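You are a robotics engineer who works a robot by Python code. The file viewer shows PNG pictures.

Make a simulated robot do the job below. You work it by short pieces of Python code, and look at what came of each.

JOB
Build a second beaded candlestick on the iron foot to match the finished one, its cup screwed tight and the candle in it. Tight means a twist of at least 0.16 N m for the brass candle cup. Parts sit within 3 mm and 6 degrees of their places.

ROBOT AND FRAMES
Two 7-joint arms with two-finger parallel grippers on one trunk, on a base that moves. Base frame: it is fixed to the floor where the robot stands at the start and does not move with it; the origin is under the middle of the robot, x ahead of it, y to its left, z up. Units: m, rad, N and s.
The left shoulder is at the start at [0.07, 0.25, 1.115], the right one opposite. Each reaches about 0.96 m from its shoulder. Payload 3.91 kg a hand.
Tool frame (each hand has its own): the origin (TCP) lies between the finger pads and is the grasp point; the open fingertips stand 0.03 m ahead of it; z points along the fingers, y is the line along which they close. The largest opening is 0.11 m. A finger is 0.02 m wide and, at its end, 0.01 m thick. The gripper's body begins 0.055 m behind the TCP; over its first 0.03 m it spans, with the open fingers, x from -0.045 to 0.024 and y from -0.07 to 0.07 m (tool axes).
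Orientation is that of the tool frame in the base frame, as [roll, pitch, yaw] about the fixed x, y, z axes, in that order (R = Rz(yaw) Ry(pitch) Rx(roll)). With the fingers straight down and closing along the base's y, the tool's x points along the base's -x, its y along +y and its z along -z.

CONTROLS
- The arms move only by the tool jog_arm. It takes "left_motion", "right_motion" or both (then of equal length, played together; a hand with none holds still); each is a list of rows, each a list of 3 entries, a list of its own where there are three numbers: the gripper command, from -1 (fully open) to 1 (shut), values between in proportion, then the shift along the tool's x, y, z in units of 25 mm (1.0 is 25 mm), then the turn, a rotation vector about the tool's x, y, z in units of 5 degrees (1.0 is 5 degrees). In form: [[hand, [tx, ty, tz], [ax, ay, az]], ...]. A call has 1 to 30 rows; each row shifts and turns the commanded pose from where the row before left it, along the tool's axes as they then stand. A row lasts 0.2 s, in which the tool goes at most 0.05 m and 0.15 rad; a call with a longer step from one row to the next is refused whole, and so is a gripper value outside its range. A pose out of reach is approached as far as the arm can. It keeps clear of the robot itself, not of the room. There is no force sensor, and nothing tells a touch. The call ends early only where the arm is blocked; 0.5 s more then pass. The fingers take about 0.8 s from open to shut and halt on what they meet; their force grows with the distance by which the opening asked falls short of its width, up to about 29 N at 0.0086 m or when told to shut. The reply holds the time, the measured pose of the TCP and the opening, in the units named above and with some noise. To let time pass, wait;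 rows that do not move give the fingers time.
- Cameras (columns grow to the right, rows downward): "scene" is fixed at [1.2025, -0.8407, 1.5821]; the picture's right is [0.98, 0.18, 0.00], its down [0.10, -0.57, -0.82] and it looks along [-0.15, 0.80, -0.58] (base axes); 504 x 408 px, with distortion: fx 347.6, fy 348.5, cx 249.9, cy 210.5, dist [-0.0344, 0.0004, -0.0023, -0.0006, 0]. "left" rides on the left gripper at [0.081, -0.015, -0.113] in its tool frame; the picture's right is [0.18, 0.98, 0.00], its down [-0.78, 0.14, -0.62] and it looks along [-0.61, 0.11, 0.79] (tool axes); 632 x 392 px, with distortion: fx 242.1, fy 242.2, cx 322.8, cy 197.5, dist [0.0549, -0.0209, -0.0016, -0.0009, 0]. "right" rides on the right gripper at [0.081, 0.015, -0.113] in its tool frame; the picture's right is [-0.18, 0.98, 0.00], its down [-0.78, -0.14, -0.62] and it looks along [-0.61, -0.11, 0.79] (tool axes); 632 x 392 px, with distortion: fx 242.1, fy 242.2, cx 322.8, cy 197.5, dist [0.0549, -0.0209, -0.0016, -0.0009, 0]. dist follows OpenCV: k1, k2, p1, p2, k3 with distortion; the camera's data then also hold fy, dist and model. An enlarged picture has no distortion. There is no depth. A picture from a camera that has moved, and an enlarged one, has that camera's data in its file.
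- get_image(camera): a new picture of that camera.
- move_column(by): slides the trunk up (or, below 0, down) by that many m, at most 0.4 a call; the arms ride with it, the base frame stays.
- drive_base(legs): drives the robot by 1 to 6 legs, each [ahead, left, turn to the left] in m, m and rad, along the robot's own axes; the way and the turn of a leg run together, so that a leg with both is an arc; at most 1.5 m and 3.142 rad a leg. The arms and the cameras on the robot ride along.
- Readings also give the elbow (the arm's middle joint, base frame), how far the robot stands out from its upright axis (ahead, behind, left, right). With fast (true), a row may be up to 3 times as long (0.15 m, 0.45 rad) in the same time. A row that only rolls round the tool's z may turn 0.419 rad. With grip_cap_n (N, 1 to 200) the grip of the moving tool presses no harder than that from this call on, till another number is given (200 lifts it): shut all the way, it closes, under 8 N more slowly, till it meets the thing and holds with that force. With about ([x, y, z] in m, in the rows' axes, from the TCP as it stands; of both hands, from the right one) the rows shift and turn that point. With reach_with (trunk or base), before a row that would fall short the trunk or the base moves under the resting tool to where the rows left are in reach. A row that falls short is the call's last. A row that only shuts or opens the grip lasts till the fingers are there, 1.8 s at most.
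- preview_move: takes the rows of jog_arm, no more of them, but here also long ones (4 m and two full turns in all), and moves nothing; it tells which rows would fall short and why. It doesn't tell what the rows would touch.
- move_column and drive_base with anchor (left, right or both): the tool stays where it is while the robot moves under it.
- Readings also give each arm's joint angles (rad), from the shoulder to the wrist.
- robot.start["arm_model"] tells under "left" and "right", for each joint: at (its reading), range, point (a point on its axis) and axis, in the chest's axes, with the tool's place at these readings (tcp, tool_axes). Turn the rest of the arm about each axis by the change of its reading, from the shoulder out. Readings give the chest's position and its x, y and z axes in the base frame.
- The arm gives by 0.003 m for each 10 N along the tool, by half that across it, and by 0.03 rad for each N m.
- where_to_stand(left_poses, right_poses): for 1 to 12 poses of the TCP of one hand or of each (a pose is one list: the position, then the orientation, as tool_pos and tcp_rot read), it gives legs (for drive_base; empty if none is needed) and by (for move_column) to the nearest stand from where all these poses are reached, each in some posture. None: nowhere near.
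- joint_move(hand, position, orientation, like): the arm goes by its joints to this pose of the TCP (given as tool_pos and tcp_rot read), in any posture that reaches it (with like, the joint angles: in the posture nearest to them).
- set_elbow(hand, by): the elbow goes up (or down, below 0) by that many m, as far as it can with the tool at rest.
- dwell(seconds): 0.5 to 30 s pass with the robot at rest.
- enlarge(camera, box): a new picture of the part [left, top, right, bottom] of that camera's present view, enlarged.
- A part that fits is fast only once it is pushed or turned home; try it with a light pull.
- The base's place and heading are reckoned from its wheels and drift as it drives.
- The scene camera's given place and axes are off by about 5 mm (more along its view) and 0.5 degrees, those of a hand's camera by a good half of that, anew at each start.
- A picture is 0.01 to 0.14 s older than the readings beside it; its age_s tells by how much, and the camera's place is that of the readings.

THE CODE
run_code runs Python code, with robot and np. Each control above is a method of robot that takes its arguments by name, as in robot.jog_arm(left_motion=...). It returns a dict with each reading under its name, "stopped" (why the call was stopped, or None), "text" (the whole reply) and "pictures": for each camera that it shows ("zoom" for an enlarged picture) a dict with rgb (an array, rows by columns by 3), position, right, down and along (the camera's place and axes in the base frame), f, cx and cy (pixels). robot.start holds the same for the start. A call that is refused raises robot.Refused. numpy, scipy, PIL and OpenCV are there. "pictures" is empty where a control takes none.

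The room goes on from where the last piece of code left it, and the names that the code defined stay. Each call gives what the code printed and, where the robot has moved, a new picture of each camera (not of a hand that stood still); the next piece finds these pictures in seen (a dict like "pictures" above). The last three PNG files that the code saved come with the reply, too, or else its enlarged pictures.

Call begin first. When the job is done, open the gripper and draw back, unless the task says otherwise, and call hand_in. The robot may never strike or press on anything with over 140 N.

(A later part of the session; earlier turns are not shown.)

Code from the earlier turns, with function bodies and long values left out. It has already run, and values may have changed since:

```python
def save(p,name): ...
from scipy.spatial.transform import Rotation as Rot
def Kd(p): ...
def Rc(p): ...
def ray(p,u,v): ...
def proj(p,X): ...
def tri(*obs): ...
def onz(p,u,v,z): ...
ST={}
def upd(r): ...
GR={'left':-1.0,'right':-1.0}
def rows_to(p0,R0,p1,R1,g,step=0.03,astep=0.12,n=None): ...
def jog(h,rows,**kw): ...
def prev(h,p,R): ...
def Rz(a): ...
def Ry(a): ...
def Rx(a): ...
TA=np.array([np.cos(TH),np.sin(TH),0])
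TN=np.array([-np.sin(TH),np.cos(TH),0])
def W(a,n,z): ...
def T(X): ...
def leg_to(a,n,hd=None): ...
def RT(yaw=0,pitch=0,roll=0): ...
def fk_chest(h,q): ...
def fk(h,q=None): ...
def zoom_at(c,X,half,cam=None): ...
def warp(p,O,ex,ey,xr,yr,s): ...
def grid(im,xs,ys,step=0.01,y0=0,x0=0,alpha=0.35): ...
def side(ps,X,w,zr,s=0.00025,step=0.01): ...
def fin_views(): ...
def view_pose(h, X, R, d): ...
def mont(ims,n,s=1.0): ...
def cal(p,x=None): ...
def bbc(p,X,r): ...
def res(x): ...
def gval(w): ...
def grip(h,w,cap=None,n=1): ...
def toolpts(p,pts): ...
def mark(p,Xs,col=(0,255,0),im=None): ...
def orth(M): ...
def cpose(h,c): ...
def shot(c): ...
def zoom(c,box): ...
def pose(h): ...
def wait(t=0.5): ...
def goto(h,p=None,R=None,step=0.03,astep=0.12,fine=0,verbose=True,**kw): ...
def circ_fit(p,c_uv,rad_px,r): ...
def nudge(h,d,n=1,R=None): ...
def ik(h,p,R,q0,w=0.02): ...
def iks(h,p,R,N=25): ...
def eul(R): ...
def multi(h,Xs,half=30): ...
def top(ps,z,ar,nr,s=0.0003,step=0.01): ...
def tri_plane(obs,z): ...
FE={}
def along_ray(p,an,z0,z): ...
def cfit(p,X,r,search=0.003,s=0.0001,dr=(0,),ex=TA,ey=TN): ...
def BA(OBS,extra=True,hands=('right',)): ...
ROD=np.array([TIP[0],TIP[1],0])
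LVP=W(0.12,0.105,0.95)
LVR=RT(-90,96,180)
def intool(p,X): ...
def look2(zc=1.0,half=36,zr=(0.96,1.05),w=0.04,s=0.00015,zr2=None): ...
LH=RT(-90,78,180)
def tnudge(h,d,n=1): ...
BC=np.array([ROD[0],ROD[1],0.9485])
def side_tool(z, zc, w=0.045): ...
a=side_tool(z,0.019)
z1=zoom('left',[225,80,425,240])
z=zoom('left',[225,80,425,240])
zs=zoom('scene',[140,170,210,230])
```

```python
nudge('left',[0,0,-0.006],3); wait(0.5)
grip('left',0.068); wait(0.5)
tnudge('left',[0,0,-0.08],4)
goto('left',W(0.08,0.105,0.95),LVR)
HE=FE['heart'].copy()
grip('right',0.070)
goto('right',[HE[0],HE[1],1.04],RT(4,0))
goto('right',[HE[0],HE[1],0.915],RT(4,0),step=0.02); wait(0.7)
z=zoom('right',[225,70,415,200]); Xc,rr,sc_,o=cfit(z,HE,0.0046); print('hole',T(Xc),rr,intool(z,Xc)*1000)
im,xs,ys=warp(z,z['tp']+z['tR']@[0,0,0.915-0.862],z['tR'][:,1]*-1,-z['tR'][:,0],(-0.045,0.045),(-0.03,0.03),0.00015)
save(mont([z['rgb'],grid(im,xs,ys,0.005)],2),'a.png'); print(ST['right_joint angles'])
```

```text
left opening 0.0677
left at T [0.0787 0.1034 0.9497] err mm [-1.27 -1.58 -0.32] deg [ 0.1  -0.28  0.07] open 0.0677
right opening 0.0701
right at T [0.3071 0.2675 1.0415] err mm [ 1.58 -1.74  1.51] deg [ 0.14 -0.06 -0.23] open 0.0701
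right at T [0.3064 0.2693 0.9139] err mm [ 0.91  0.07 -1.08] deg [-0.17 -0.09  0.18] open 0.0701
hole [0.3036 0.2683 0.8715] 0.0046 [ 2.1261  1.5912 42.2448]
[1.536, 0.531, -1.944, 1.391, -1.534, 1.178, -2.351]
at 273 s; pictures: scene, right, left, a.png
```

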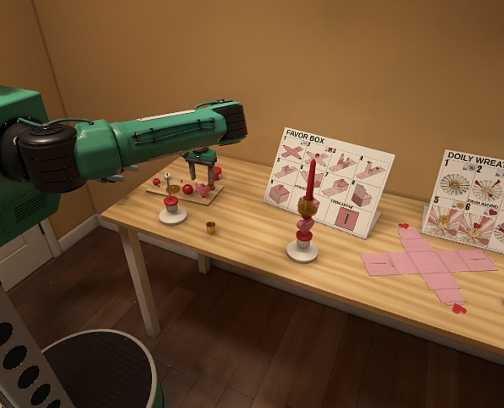

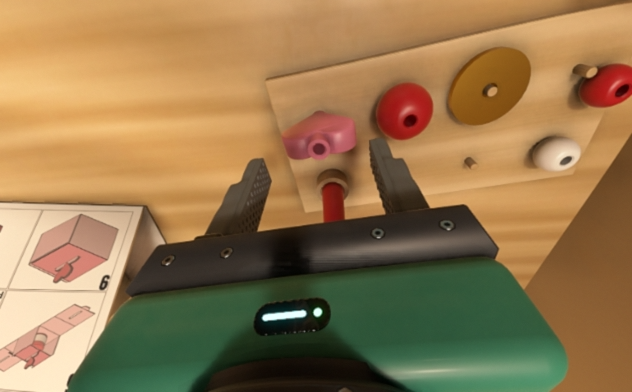

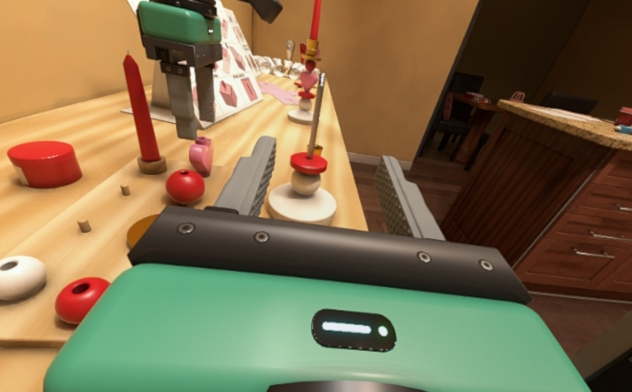

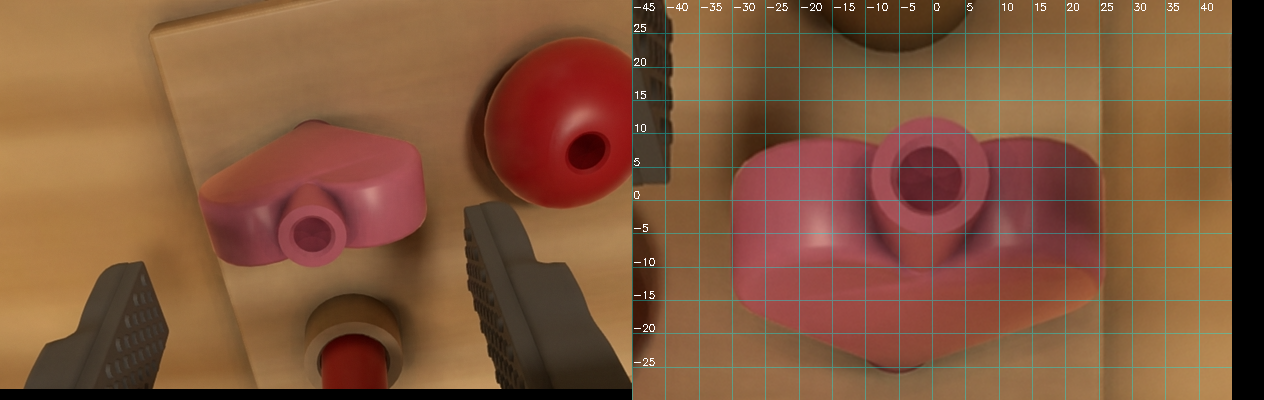

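```python
tnudge('right',[0.0017,0.0016,0.005],1); tnudge('right',[0,0,0.0355],7); wait(0.6)
z0=zoom('right',[225,100,415,230]); Xc,rr,sc_,o=cfit(z0,HE,0.0046); d=intool(z0,Xc); print('hole',T(Xc),d*1000)
if abs(d[1])>0.0005: tnudge('right',[0,d[1],0])
grip('right',0.0,cap=10); wait(1.2); print(ST['right_opening'])
z1=zoom('right',[225,100,415,230]); Xc,rr,sc_,o=cfit(z1,HE,0.0046); HT=intool(z1,Xc); print('hole',T(Xc),HT*1000)
nudge('right',[0,0,0.03],6); wait(0.5)
z2=zoom('right',[225,100,415,230]); Xc,rr,sc_,o=cfit(z2,z2['tp']+z2['tR']@HT,0.0046); print('hole',T(Xc),intool(z2,Xc)*1000)
c=shot('left'); zl=zoom_at('left',HE+[0,0,0.0],45,c)
save(mont([z0['rgb'],z1['rgb'],z2['rgb'],zl['rgb']],2),'a.png')
```

```text
hole [0.3039 0.2681 0.8715] [-1.0438 -0.1449  2.6407]
right opening 0.057
0.057
hole [0.3046 0.2689 0.8715] [-0.1113  0.1217  1.5408]
hole [0.3038 0.2678 0.902 ] [-0.1113  0.1217  1.5408]
at 281 s; pictures: scene, right, a.png
```

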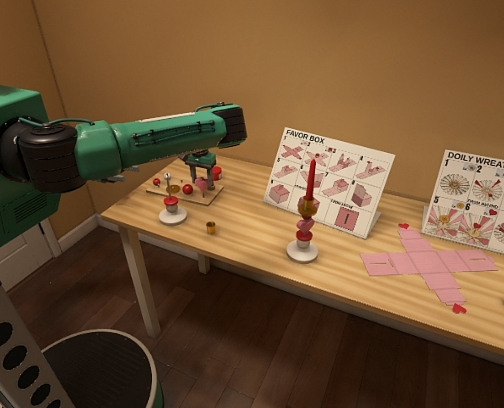

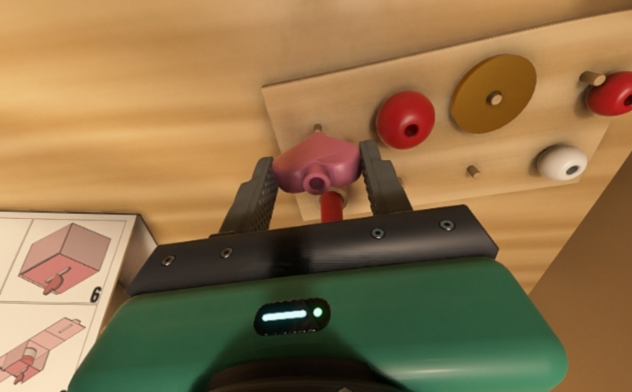

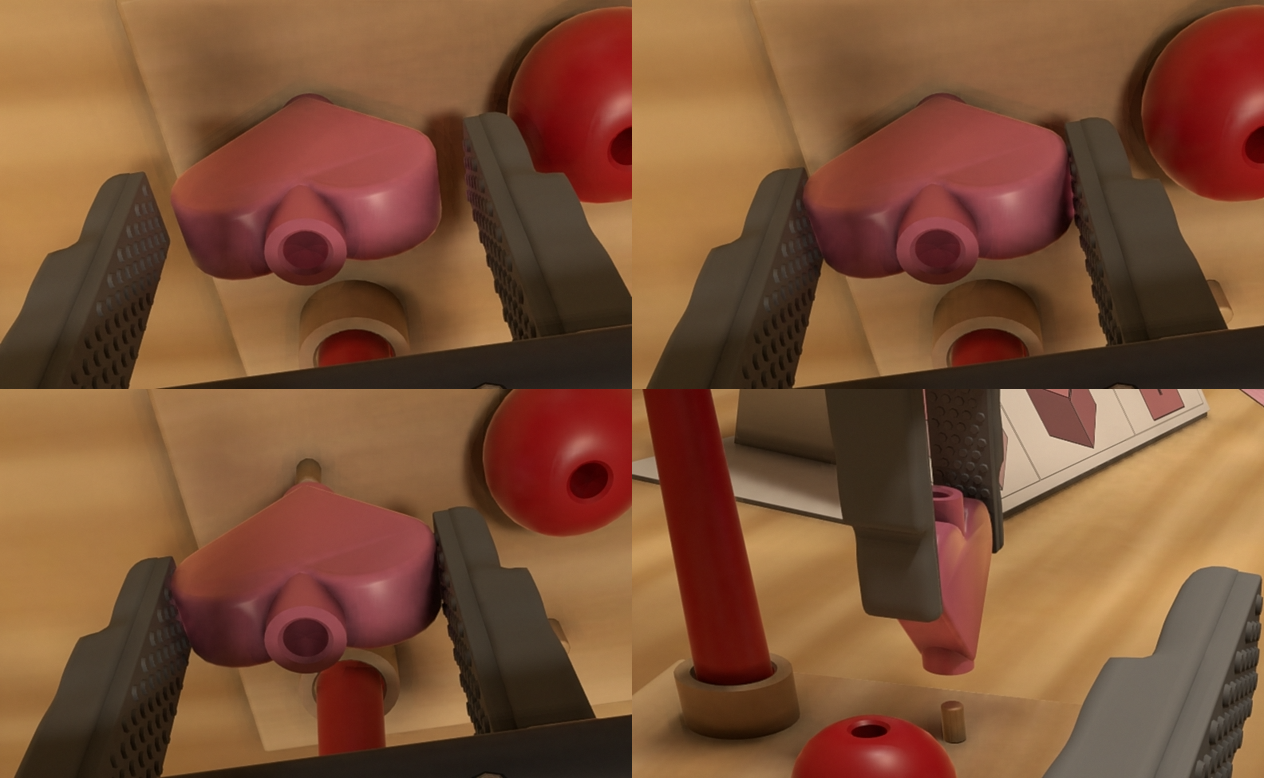

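```python
nudge('right',[0,0,0.185]-0.01*TN,8)
goto('right',ROD+[0,0,1.09],RT(0,0))
goto('right',ROD+[0,0,1.058]-0.0006*TA+0.0005*TN,RT(0,0),step=0.012)
goto('left',LVP,LVR); wait(1)
zl,z=look2(1.0); print(ST['right_joint angles'])
```

```text
right at T [0.2661 0.1105 1.0874] err mm [-2.23 -0.56 -2.65] deg [-0.21  0.13 -0.14] open 0.057
right at T [0.2681 0.1125 1.0597] err mm [0.38 0.97 1.73] deg [ 0.2  -0.27 -0.04] open 0.057
left at T [0.1202 0.1053 0.9518] err mm [0.21 0.25 1.84] deg [-0.14  0.15  0.11] open 0.0677
tool T [0.2682 0.1125 1.0599] tip in tool [ 1.7998  0.1076 70.848 ]
[1.812, 0.696, -1.895, 2.018, -1.485, 1.34, -1.857]
at 287 s; pictures: scene, right, left, a.png
```

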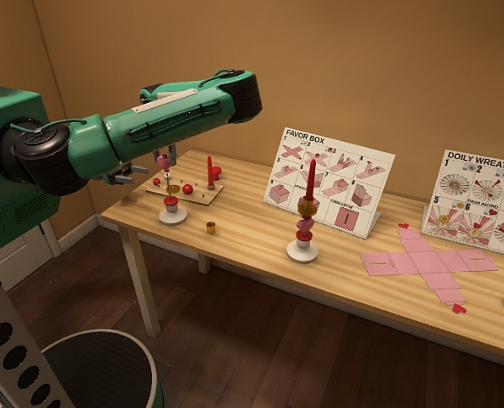

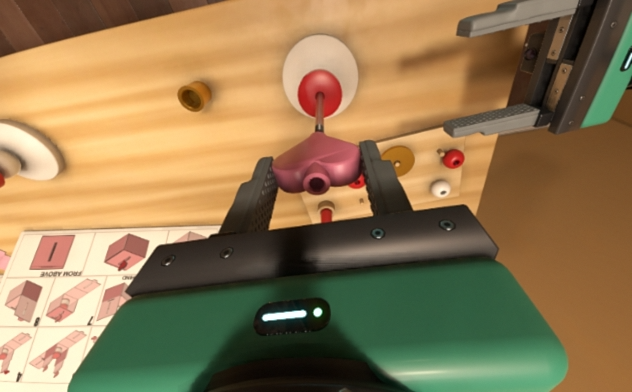

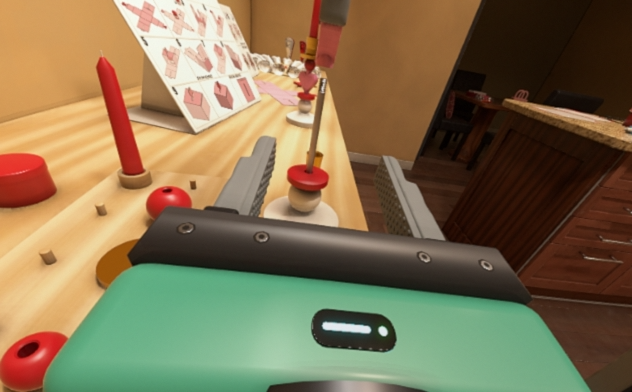

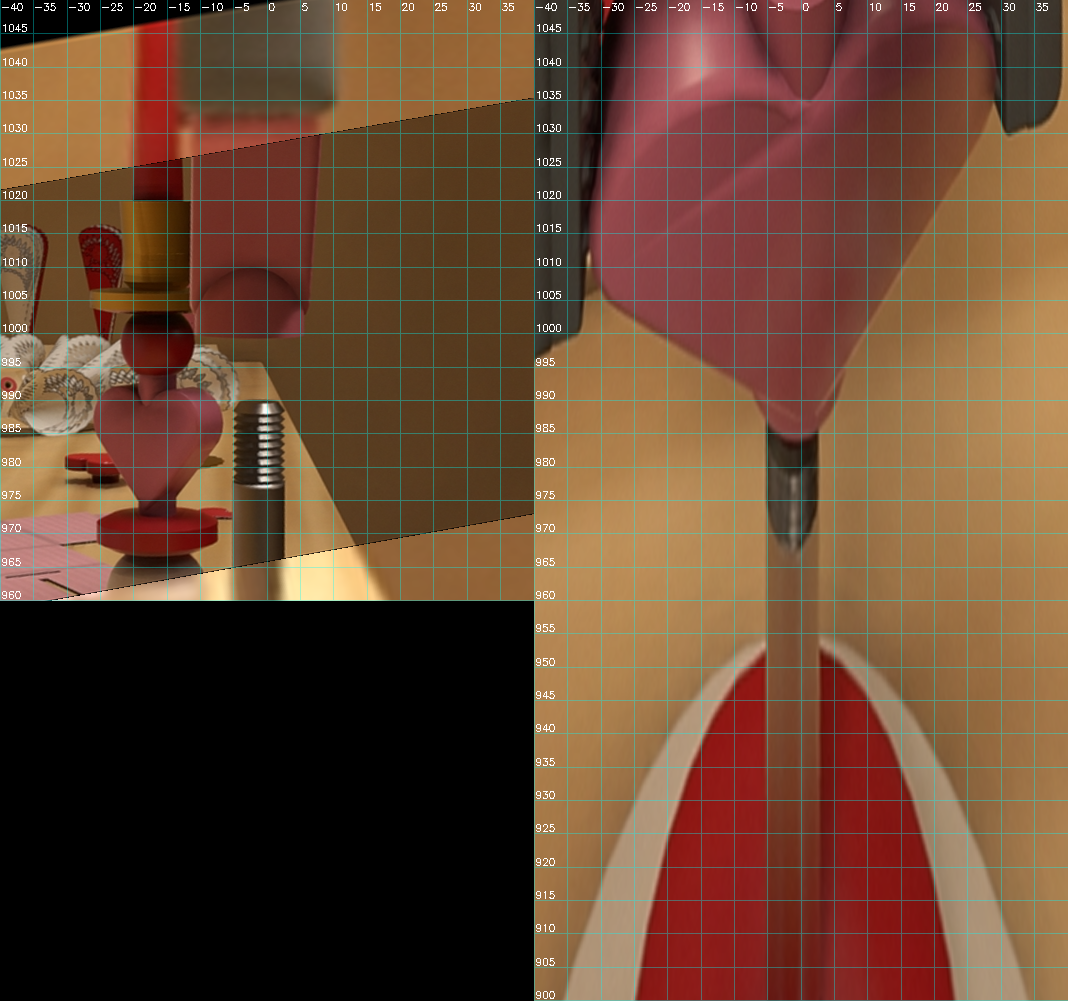

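```python
nudge('right',-0.0018*TN-0.0006*TA+[0,0,-0.0075],2); wait(1.0)
zl,z=look2(0.995)
```

```text
tool T [0.2687 0.1109 1.0514] tip in tool [ 0.1732  0.5301 62.4422]
at 289 s; pictures: scene, right, a.png
```

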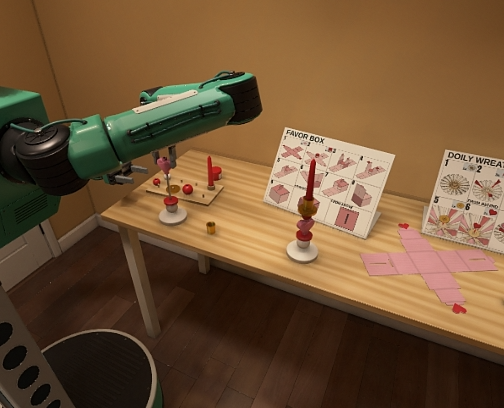

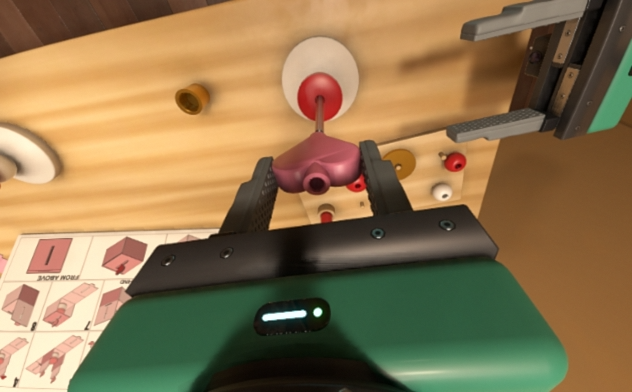

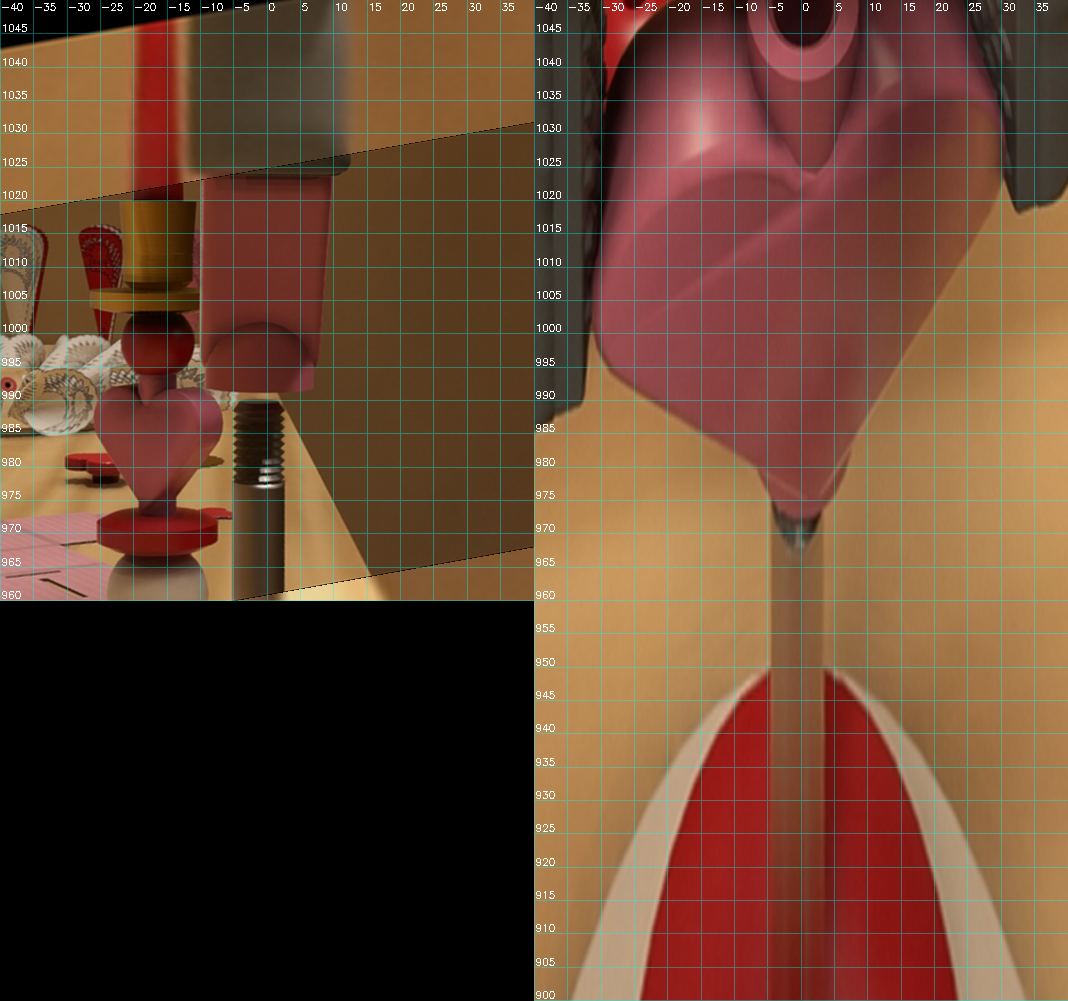

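```python
nudge('right',-0.0009*TA,1)
nudge('right',[0,0,-0.015],6); nudge('right',[0,0,-0.04],10); wait(0.6)
zl,z=look2(0.955,half=45,zr=(0.87,1.0),s=0.0002)
```

```text
tool T [0.2673 0.1108 0.9958] tip in tool [-0.1987 -1.0149  6.7854]
at 294 s; pictures: scene, right, a.png
```

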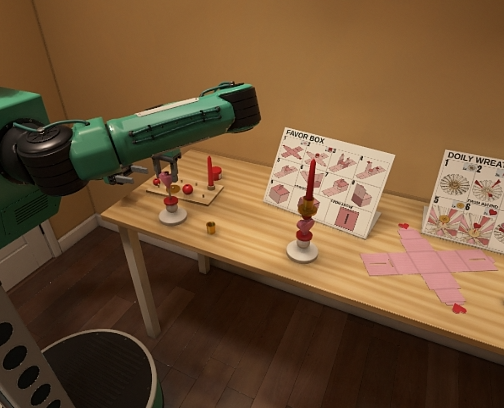

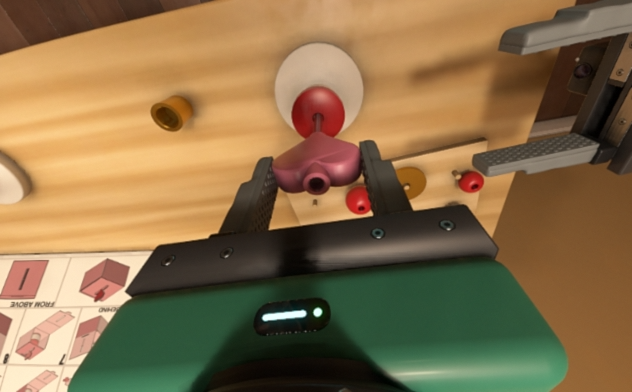

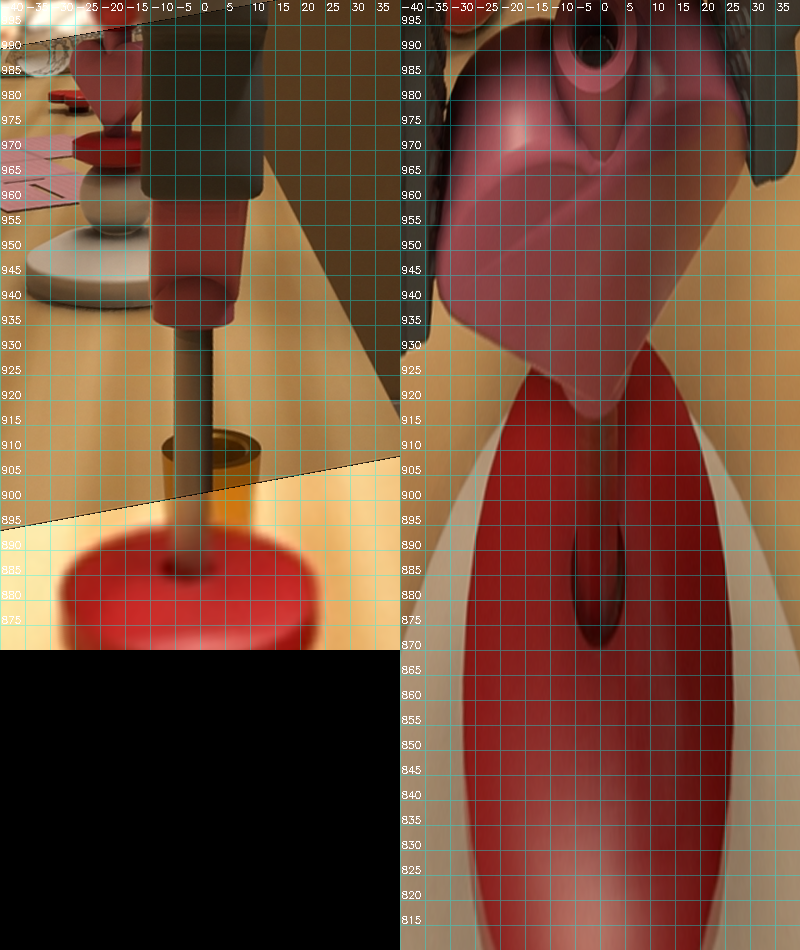

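```python
nudge('right',[0,0,-0.044],10)
def roll(h,deg,step=5.0,dz=0.0):
    n=max(1,int(np.ceil(abs(deg)/step)))
    return jog(h,[[GR[h],[0,0,dz/n/0.025],[0,0,deg/n/5]]]*n)
r=roll('right',-55); wait(0.5); print(ST['right_joint angles'])
p,R=pose('right'); print(T(p),np.degrees(Rot.from_matrix(R@RT().T).as_rotvec()))
zl,z=look2(0.91,half=45,zr=(0.85,0.98),s=0.0002)
```

```text
[1.658, 0.644, -2.019, 1.965, -1.669, 1.182, -2.777]
[0.2667 0.1108 0.9531] [-0.1955 -0.3382 55.024 ]
tool T [0.2667 0.1108 0.9531] tip in tool [  1.3308  -1.3851 -35.8763]
at 300 s; pictures: scene, right, a.png
```

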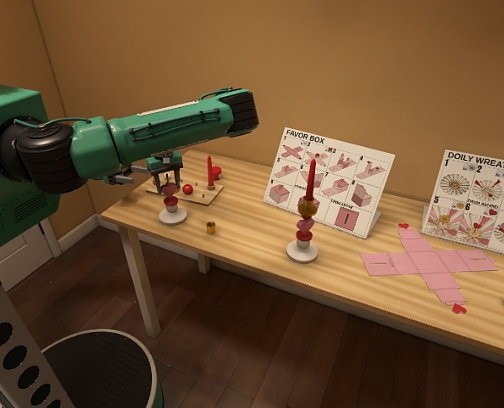

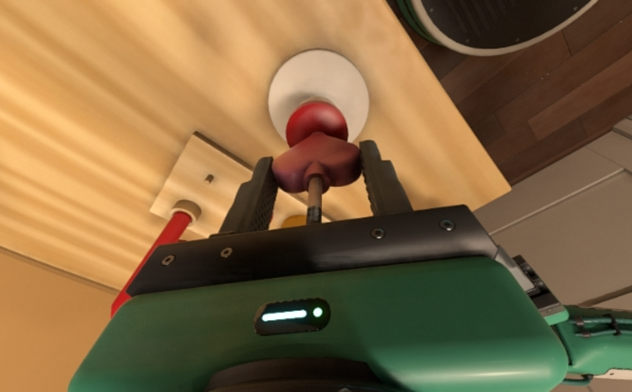

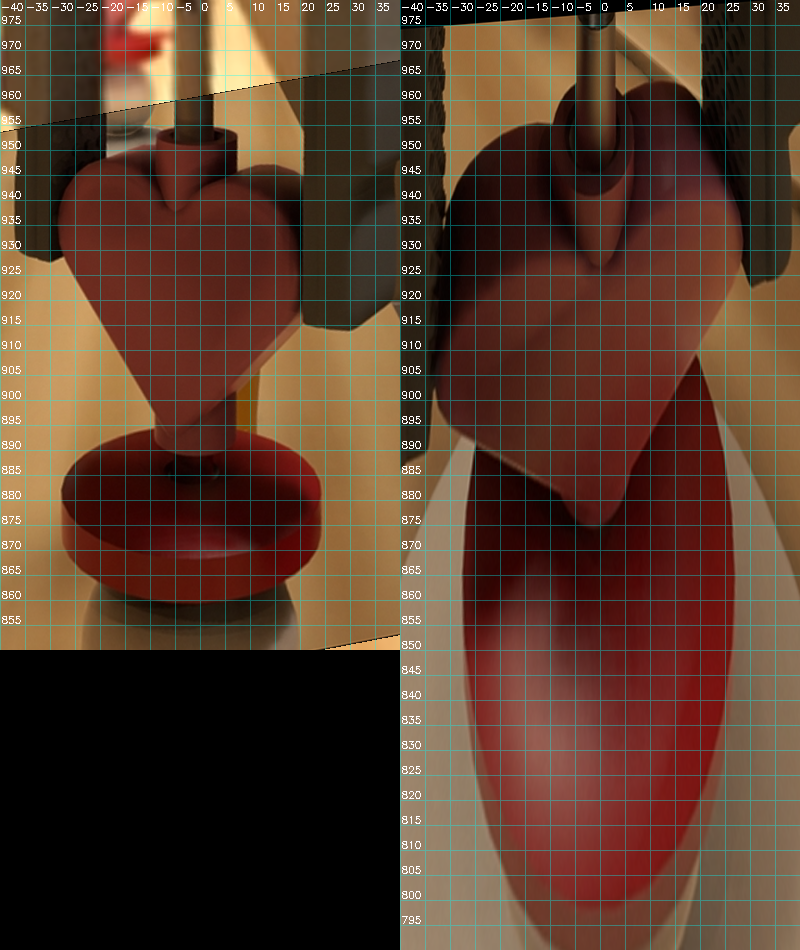

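```python
nudge('right',[0,0,-0.0065],3); wait(0.5)
grip('right',0.070); wait(0.5)
nudge('right',[0,0,0.10],8)
c=shot('left'); V=[c,zoom_at('left',ROD+[0,0,0.90],60,c)]; A=side(V,ROD,0.06,(0.80,1.02))
goto('left',W(0.0,0.06,0.93),RT(-75,92,180))
SR=FE['sred'].copy()
goto('right',W(0.15,0.24,1.05),RT(-90,0))
grip('right',0.043)
goto('right',[SR[0],SR[1],0.98],RT(-90,0))
goto('right',[SR[0],SR[1],0.88],RT(-90,0),step=0.02); wait(0.7)
z=zoom('right',[225,70,415,200]); Xc,rr,sc_,o=cfit(z,SR,0.0046); print('hole',T(Xc),rr,intool(z,Xc)*1000)
save(mont([A,z['rgb']],2),'a.png'); print(ST['right_joint angles'])
```

```text
right opening 0.0699
left at T [-0.0007  0.0599  0.9275] err mm [-0.72 -0.14 -2.49] deg [-0.34 -0.14 -0.25] open 0.0677
right at T [0.1493 0.2378 1.0511] err mm [-0.73 -2.22  1.1 ] deg [-0.02 -0.22  0.29] open 0.0699
right opening 0.0429
right at T [0.076  0.2653 0.981 ] err mm [-0.43  0.98  0.96] deg [-0.29 -0.06 -0.18] open 0.0429
right at T [0.0761 0.2637 0.8787] err mm [-0.28 -0.54 -1.29] deg [0.14 0.01 0.3 ] open 0.0429
hole [0.0755 0.2624 0.8377] 0.0046 [ 0.818  -1.3225 41.2072]
[1.487, 0.024, -2.026, 1.07, -1.421, 1.126, -0.541]
at 317 s; pictures: scene, right, left, a.png
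```

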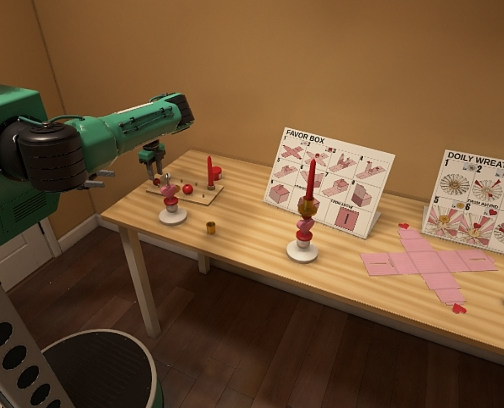

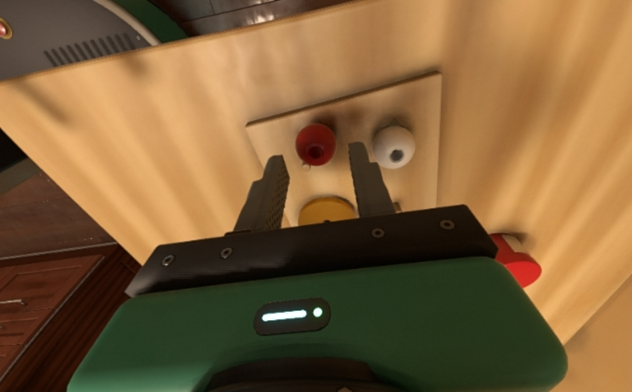

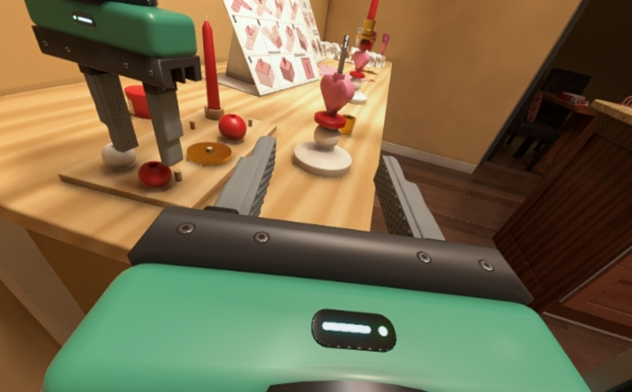

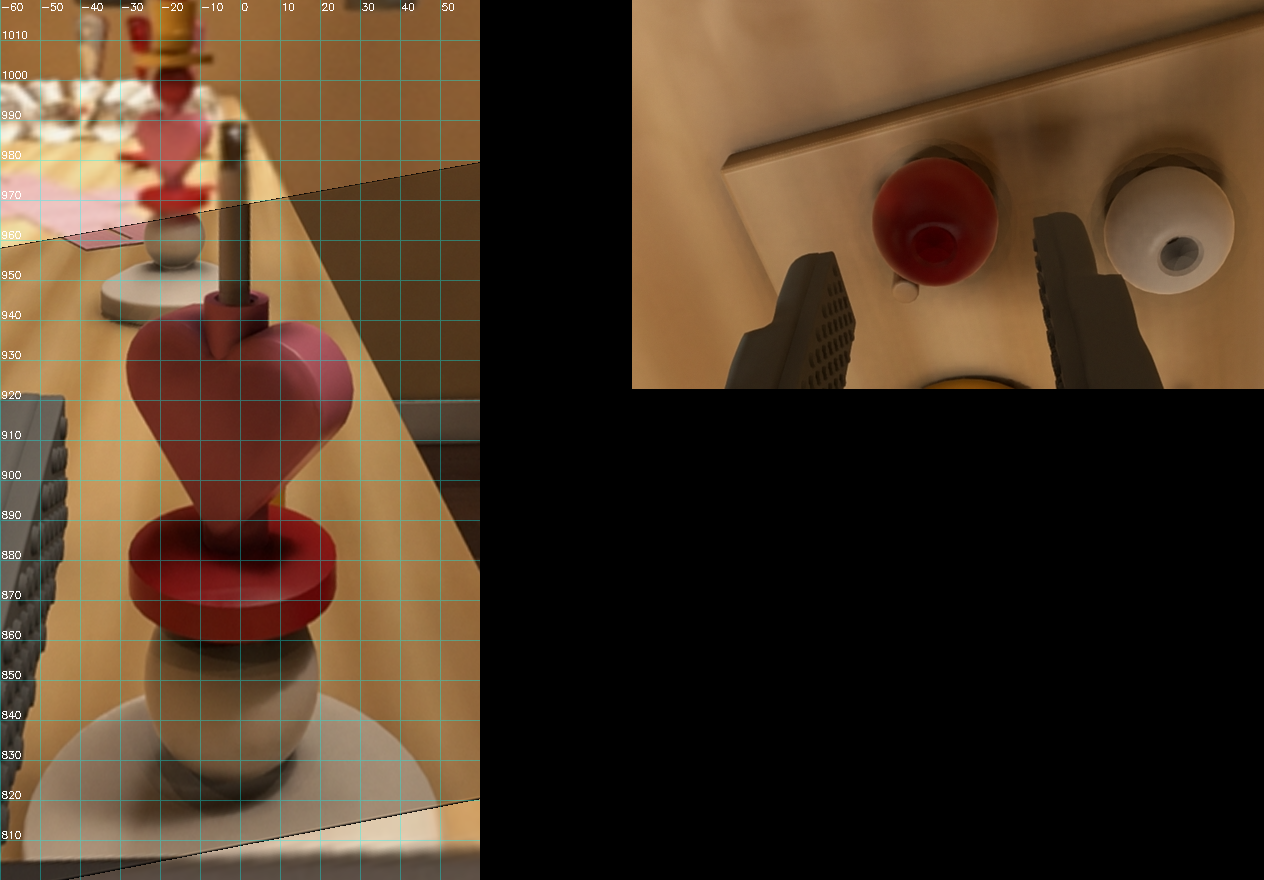

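```python
def pick(X,r,lat,down,box=[225,100,415,230],s=0.0001,cap=10):
    tnudge('right',[lat[0],lat[1],0.004],1); tnudge('right',[0,0,down-0.004],max(1,int(down/0.005))); wait(0.6)
    z0=zoom('right',box); Xc,rr,sc_,o=cfit(z0,X,r,s=s); d=intool(z0,Xc); print('feature',T(Xc),d*1000)
    if 0.0004<abs(d[1])<0.003: tnudge('right',[0,d[1],0])
    grip('right',0.0,cap=cap); wait(1.2); print(ST['right_opening'])
    z1=zoom('right',box); Xc,rr,sc_,o=cfit(z1,X,r,s=s); HT=intool(z1,Xc); print('feature',T(Xc),HT*1000)
    nudge('right',[0,0,0.03],6); wait(0.5)
    z2=zoom('right',box); Xc,rr,sc_,o=cfit(z2,z2['tp']+z2['tR']@HT,r,s=s); print('feature',T(Xc),intool(z2,Xc)*1000)
    c=shot('left'); zl=zoom_at('left',X+[0,0,0.015],40,c)
    save(mont([z0['rgb'],z1['rgb'],z2['rgb'],zl['rgb']],2),'a.png'); return HT
HT=pick(SR,0.0046,(0.0006,-0.0013),0.032)
```

```text
feature [0.0775 0.2644 0.8377] [-0.2873 -0.3717  8.3074]
right opening 0.0298
0.0298
feature [0.0766 0.2643 0.8377] [-1.5316  0.151   8.805 ]
feature [0.0756 0.2625 0.8683] [-1.5322  0.251   8.8053]
at 325 s; pictures: scene, right, a.png
```

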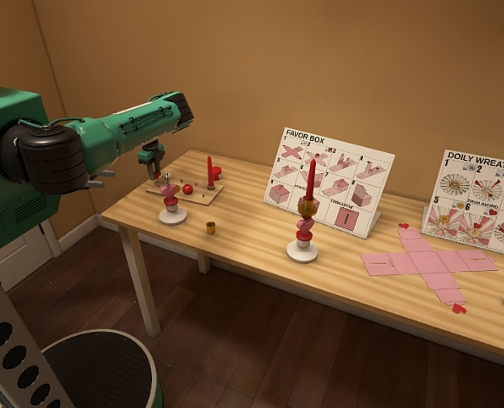

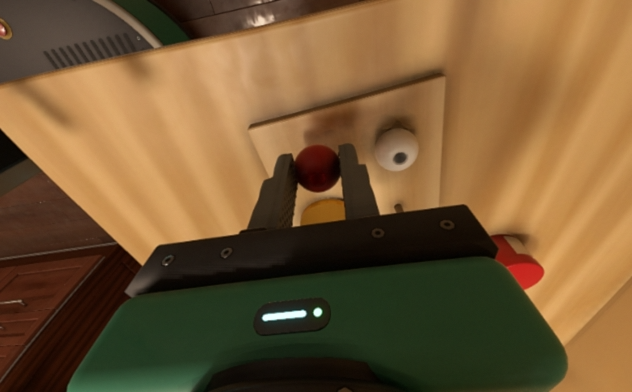

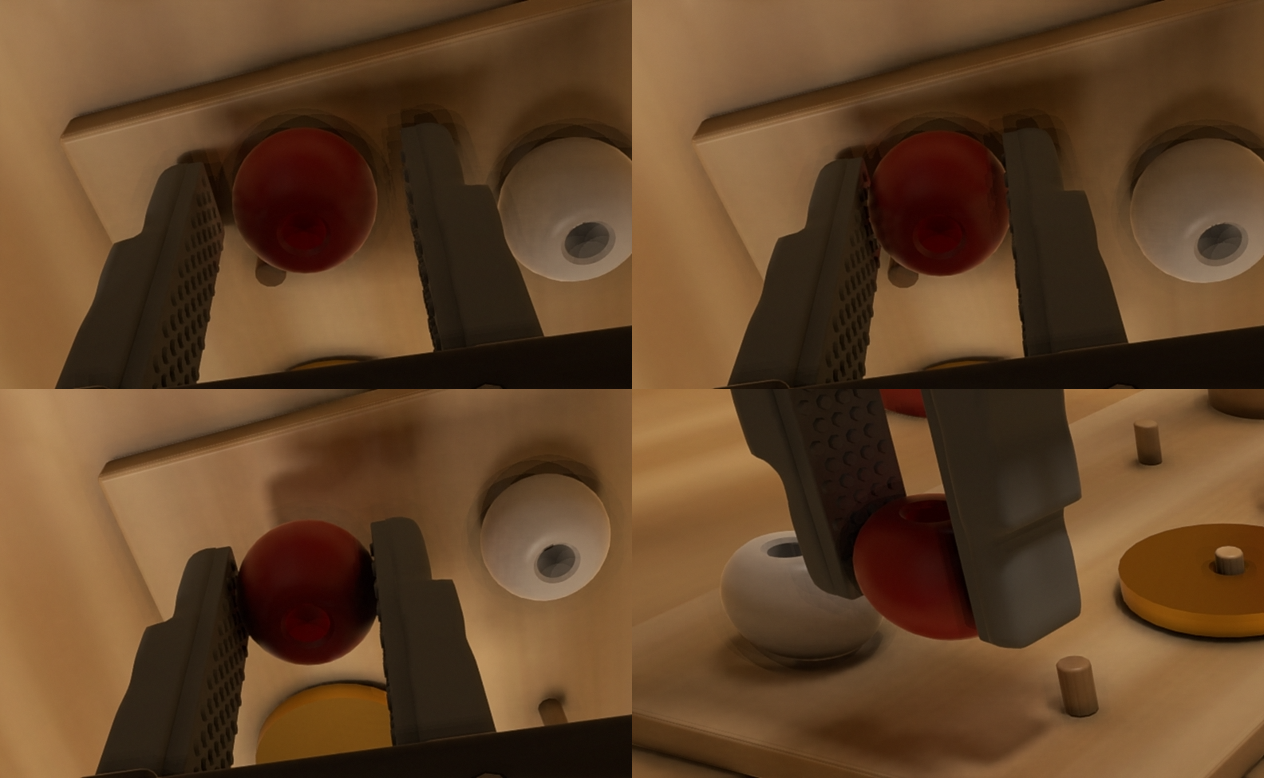

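```python
nudge('right',[0,0,0.19],8)
goto('right',ROD+[0,0,1.065],RT(0,0))
goto('right',ROD+[0,0,1.031]-0.0004*TA-0.0008*TN,RT(0,0),step=0.012)
goto('left',W(0.06,0.105,0.95),LVR); goto('left',LVP,LVR); wait(1)
zl,z=look2(1.0)
```

```text
right at T [0.269  0.1102 1.065 ] err mm [ 0.62 -0.83 -0.04] deg [ 0.13  0.18 -0.2 ] open 0.0298
right at T [0.2651 0.111  1.0312] err mm [-2.84  0.68  0.19] deg [-0.06  0.06  0.18] open 0.0298
left at T [0.0597 0.1082 0.9521] err mm [-0.3   3.18  2.1 ] deg [0.17 0.1  0.22] open 0.0677
left at T [0.1194 0.1036 0.9493] err mm [-0.56 -1.41 -0.7 ] deg [0.25 0.22 0.27] open 0.0677
tool T [0.2668 0.1106 1.0296] tip in tool [-0.5912 -1.5253 40.6323]
at 336 s; pictures: scene, right, left, a.png
```

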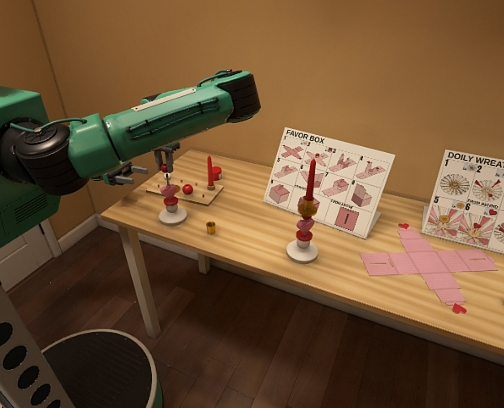

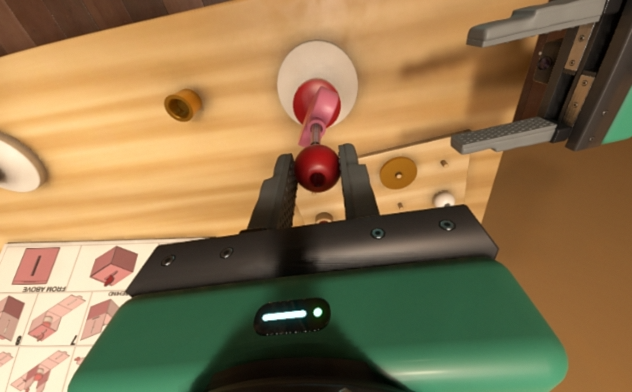

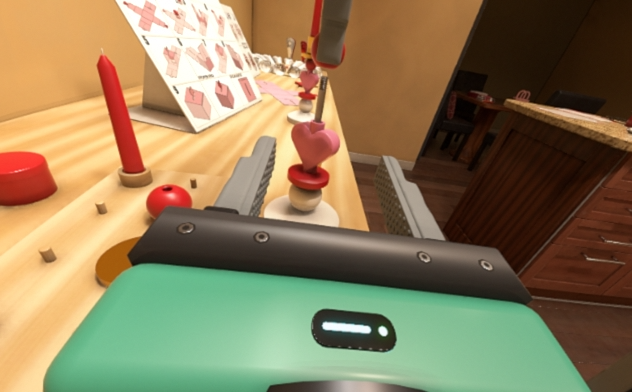

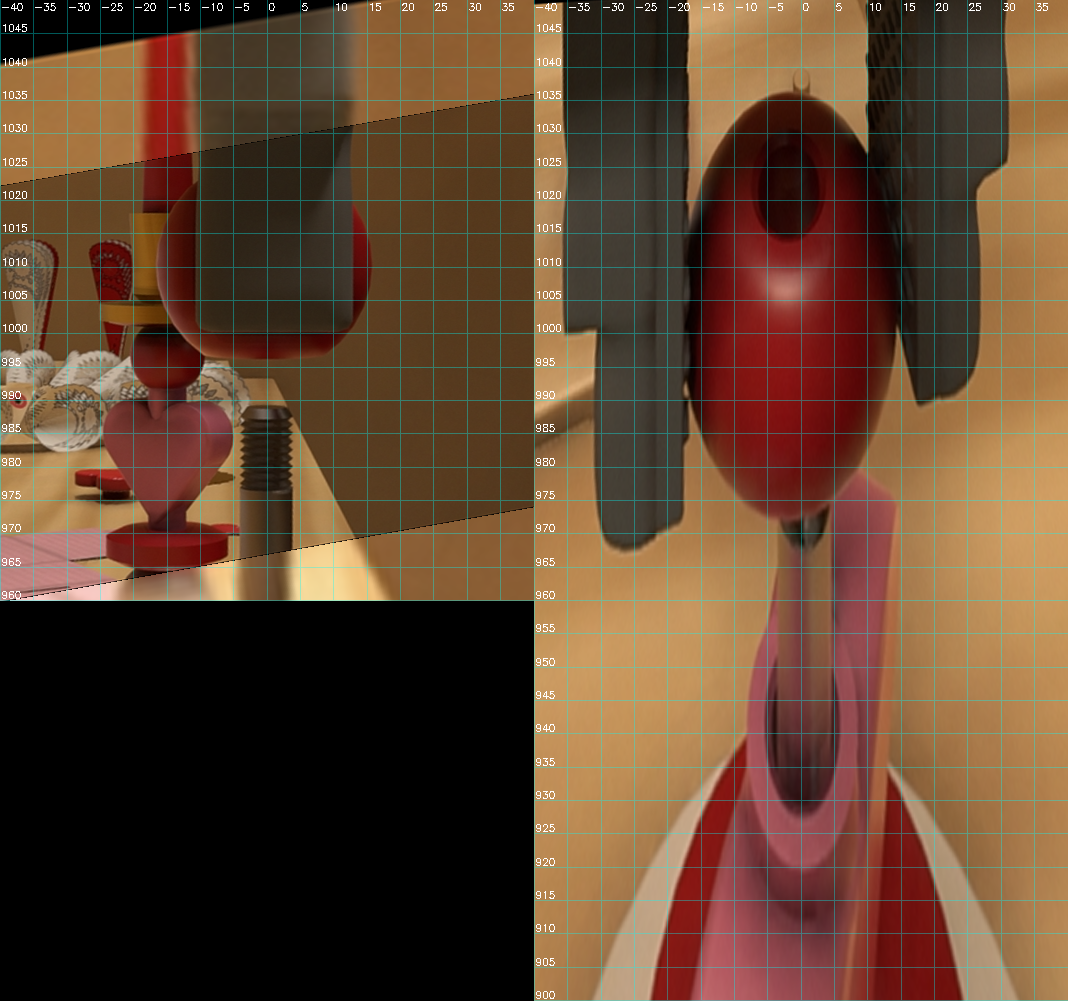

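```python
nudge('right',-0.0002*TN+0.0021*TA+[0,0,-0.0055],2); wait(1.0)
zl,z=look2(0.995)
```

```text
tool T [0.2689 0.1099 1.0252] tip in tool [-1.1908  0.4629 36.2135]
at 338 s; pictures: scene, right, a.png
```

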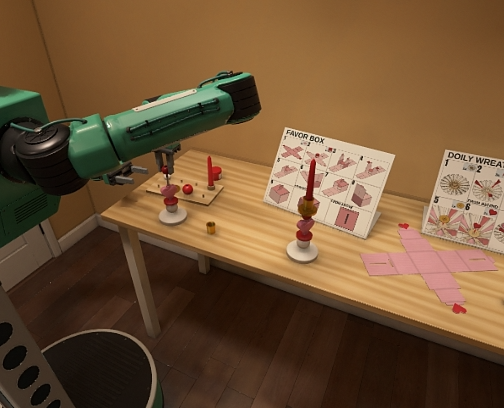

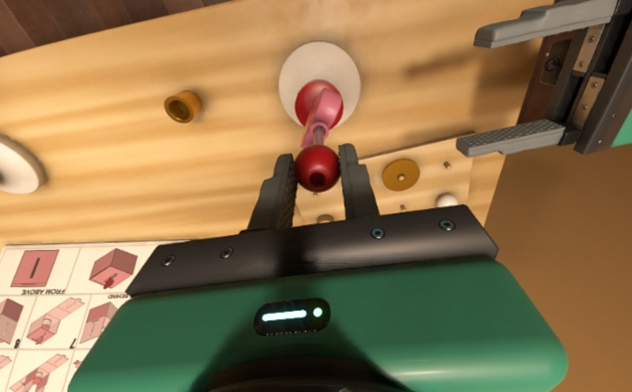

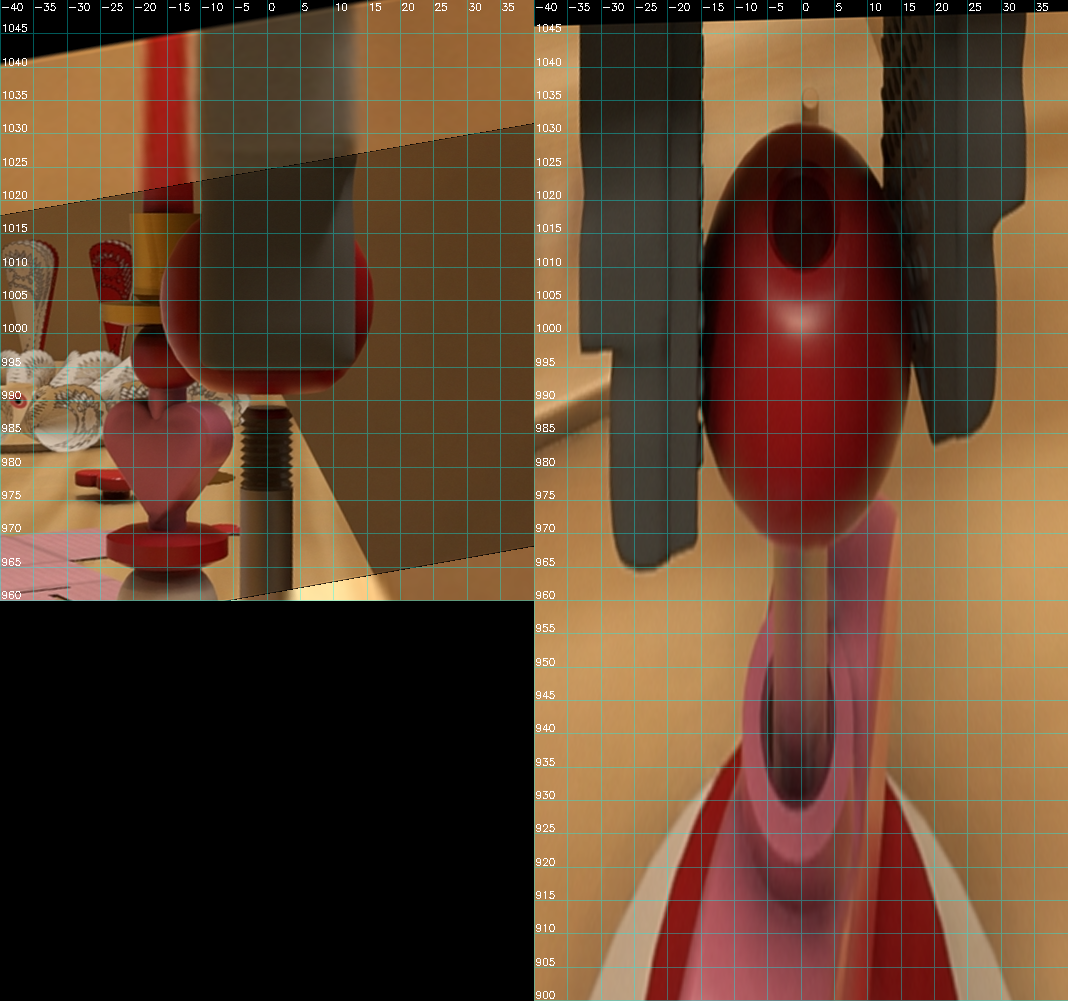

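```python
nudge('right',-0.0007*TA,1)
nudge('right',[0,0,-0.012],5); nudge('right',[0,0,-0.032],8); wait(0.6)
zl,z=look2(0.96,zr=(0.92,1.01))
```

```text
tool T [0.268  0.1101 0.9813] tip in tool [-0.9256 -0.3378 -7.7522]
at 342 s; pictures: scene, right, a.png
```

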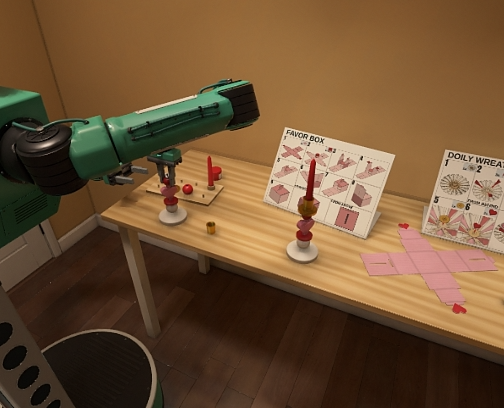

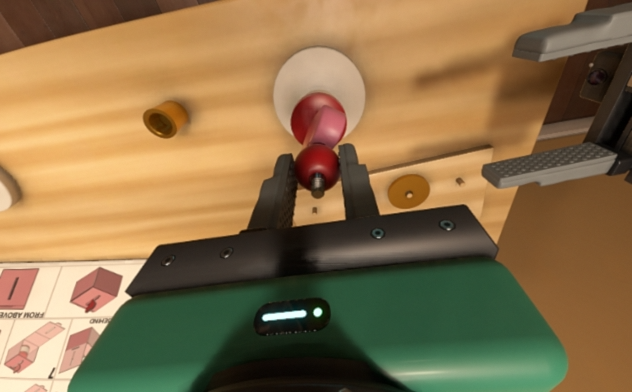

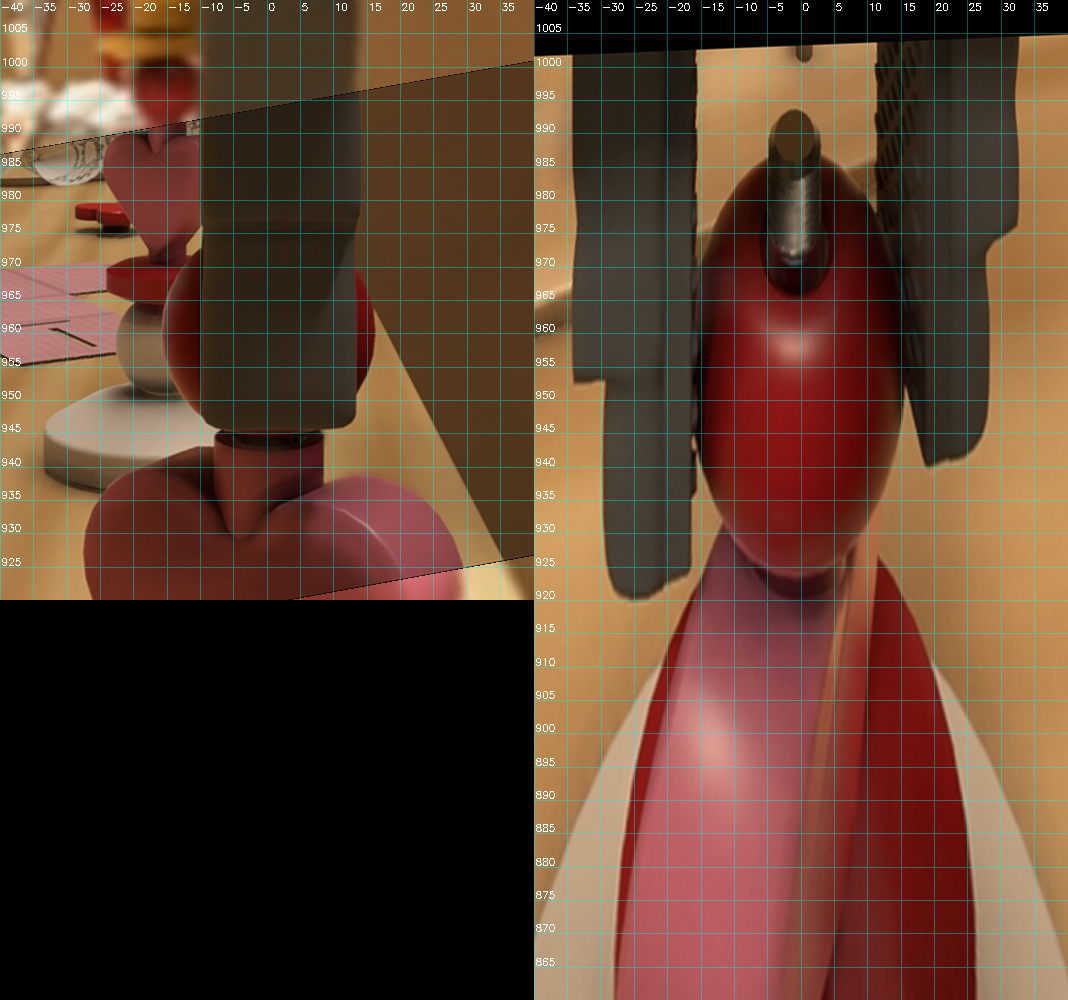

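```python
nudge('right',[0,0,-0.0016],1); wait(0.5)
grip('right',0.045); wait(0.5)
nudge('right',[0,0,0.07],6)
c=shot('left'); V=[c,zoom_at('left',ROD+[0,0,0.96],45,c)]; A=side(V,ROD,0.04,(0.90,1.01),0.0002,0.005)
goto('left',W(0.0,0.06,0.93),RT(-75,92,180))
BD=np.array([FE['bpeg'][0],FE['bpeg'][1],0.8205])
goto('right',W(0.18,0.24,1.05),RT(-90,0))
grip('right',0.068)
goto('right',[BD[0],BD[1],0.87],RT(-90,0),step=0.02); wait(0.7)
z=zoom('right',[225,80,415,210]); Xc,rr,sc_,o=cfit(z,BD,0.029,s=0.0002,dr=(-0.0005,0,0.0005)); print('disc',T(Xc),rr,intool(z,Xc)*1000)
save(mont([A,z['rgb'],o],3),'a.png')
```

```text
right opening 0.0447
left at T [-0.0014  0.0605  0.9294] err mm [-1.43  0.51 -0.55] deg [-0.43 -0.14 -0.39] open 0.0677
right at T [0.1807 0.2383 1.0484] err mm [ 0.73 -1.72 -1.55] deg [-0.08 -0.23  0.23] open 0.0447
right opening 0.0682
right at T [0.1669 0.256  0.8691] err mm [ 1.97 -2.01 -0.93] deg [ 0.13 -0.19  0.22] open 0.0682
disc [0.1649 0.256  0.8205] 0.029500000000000002 [ 2.01   -0.3936 48.7361]
at 356 s; pictures: scene, right, left, a.png
```

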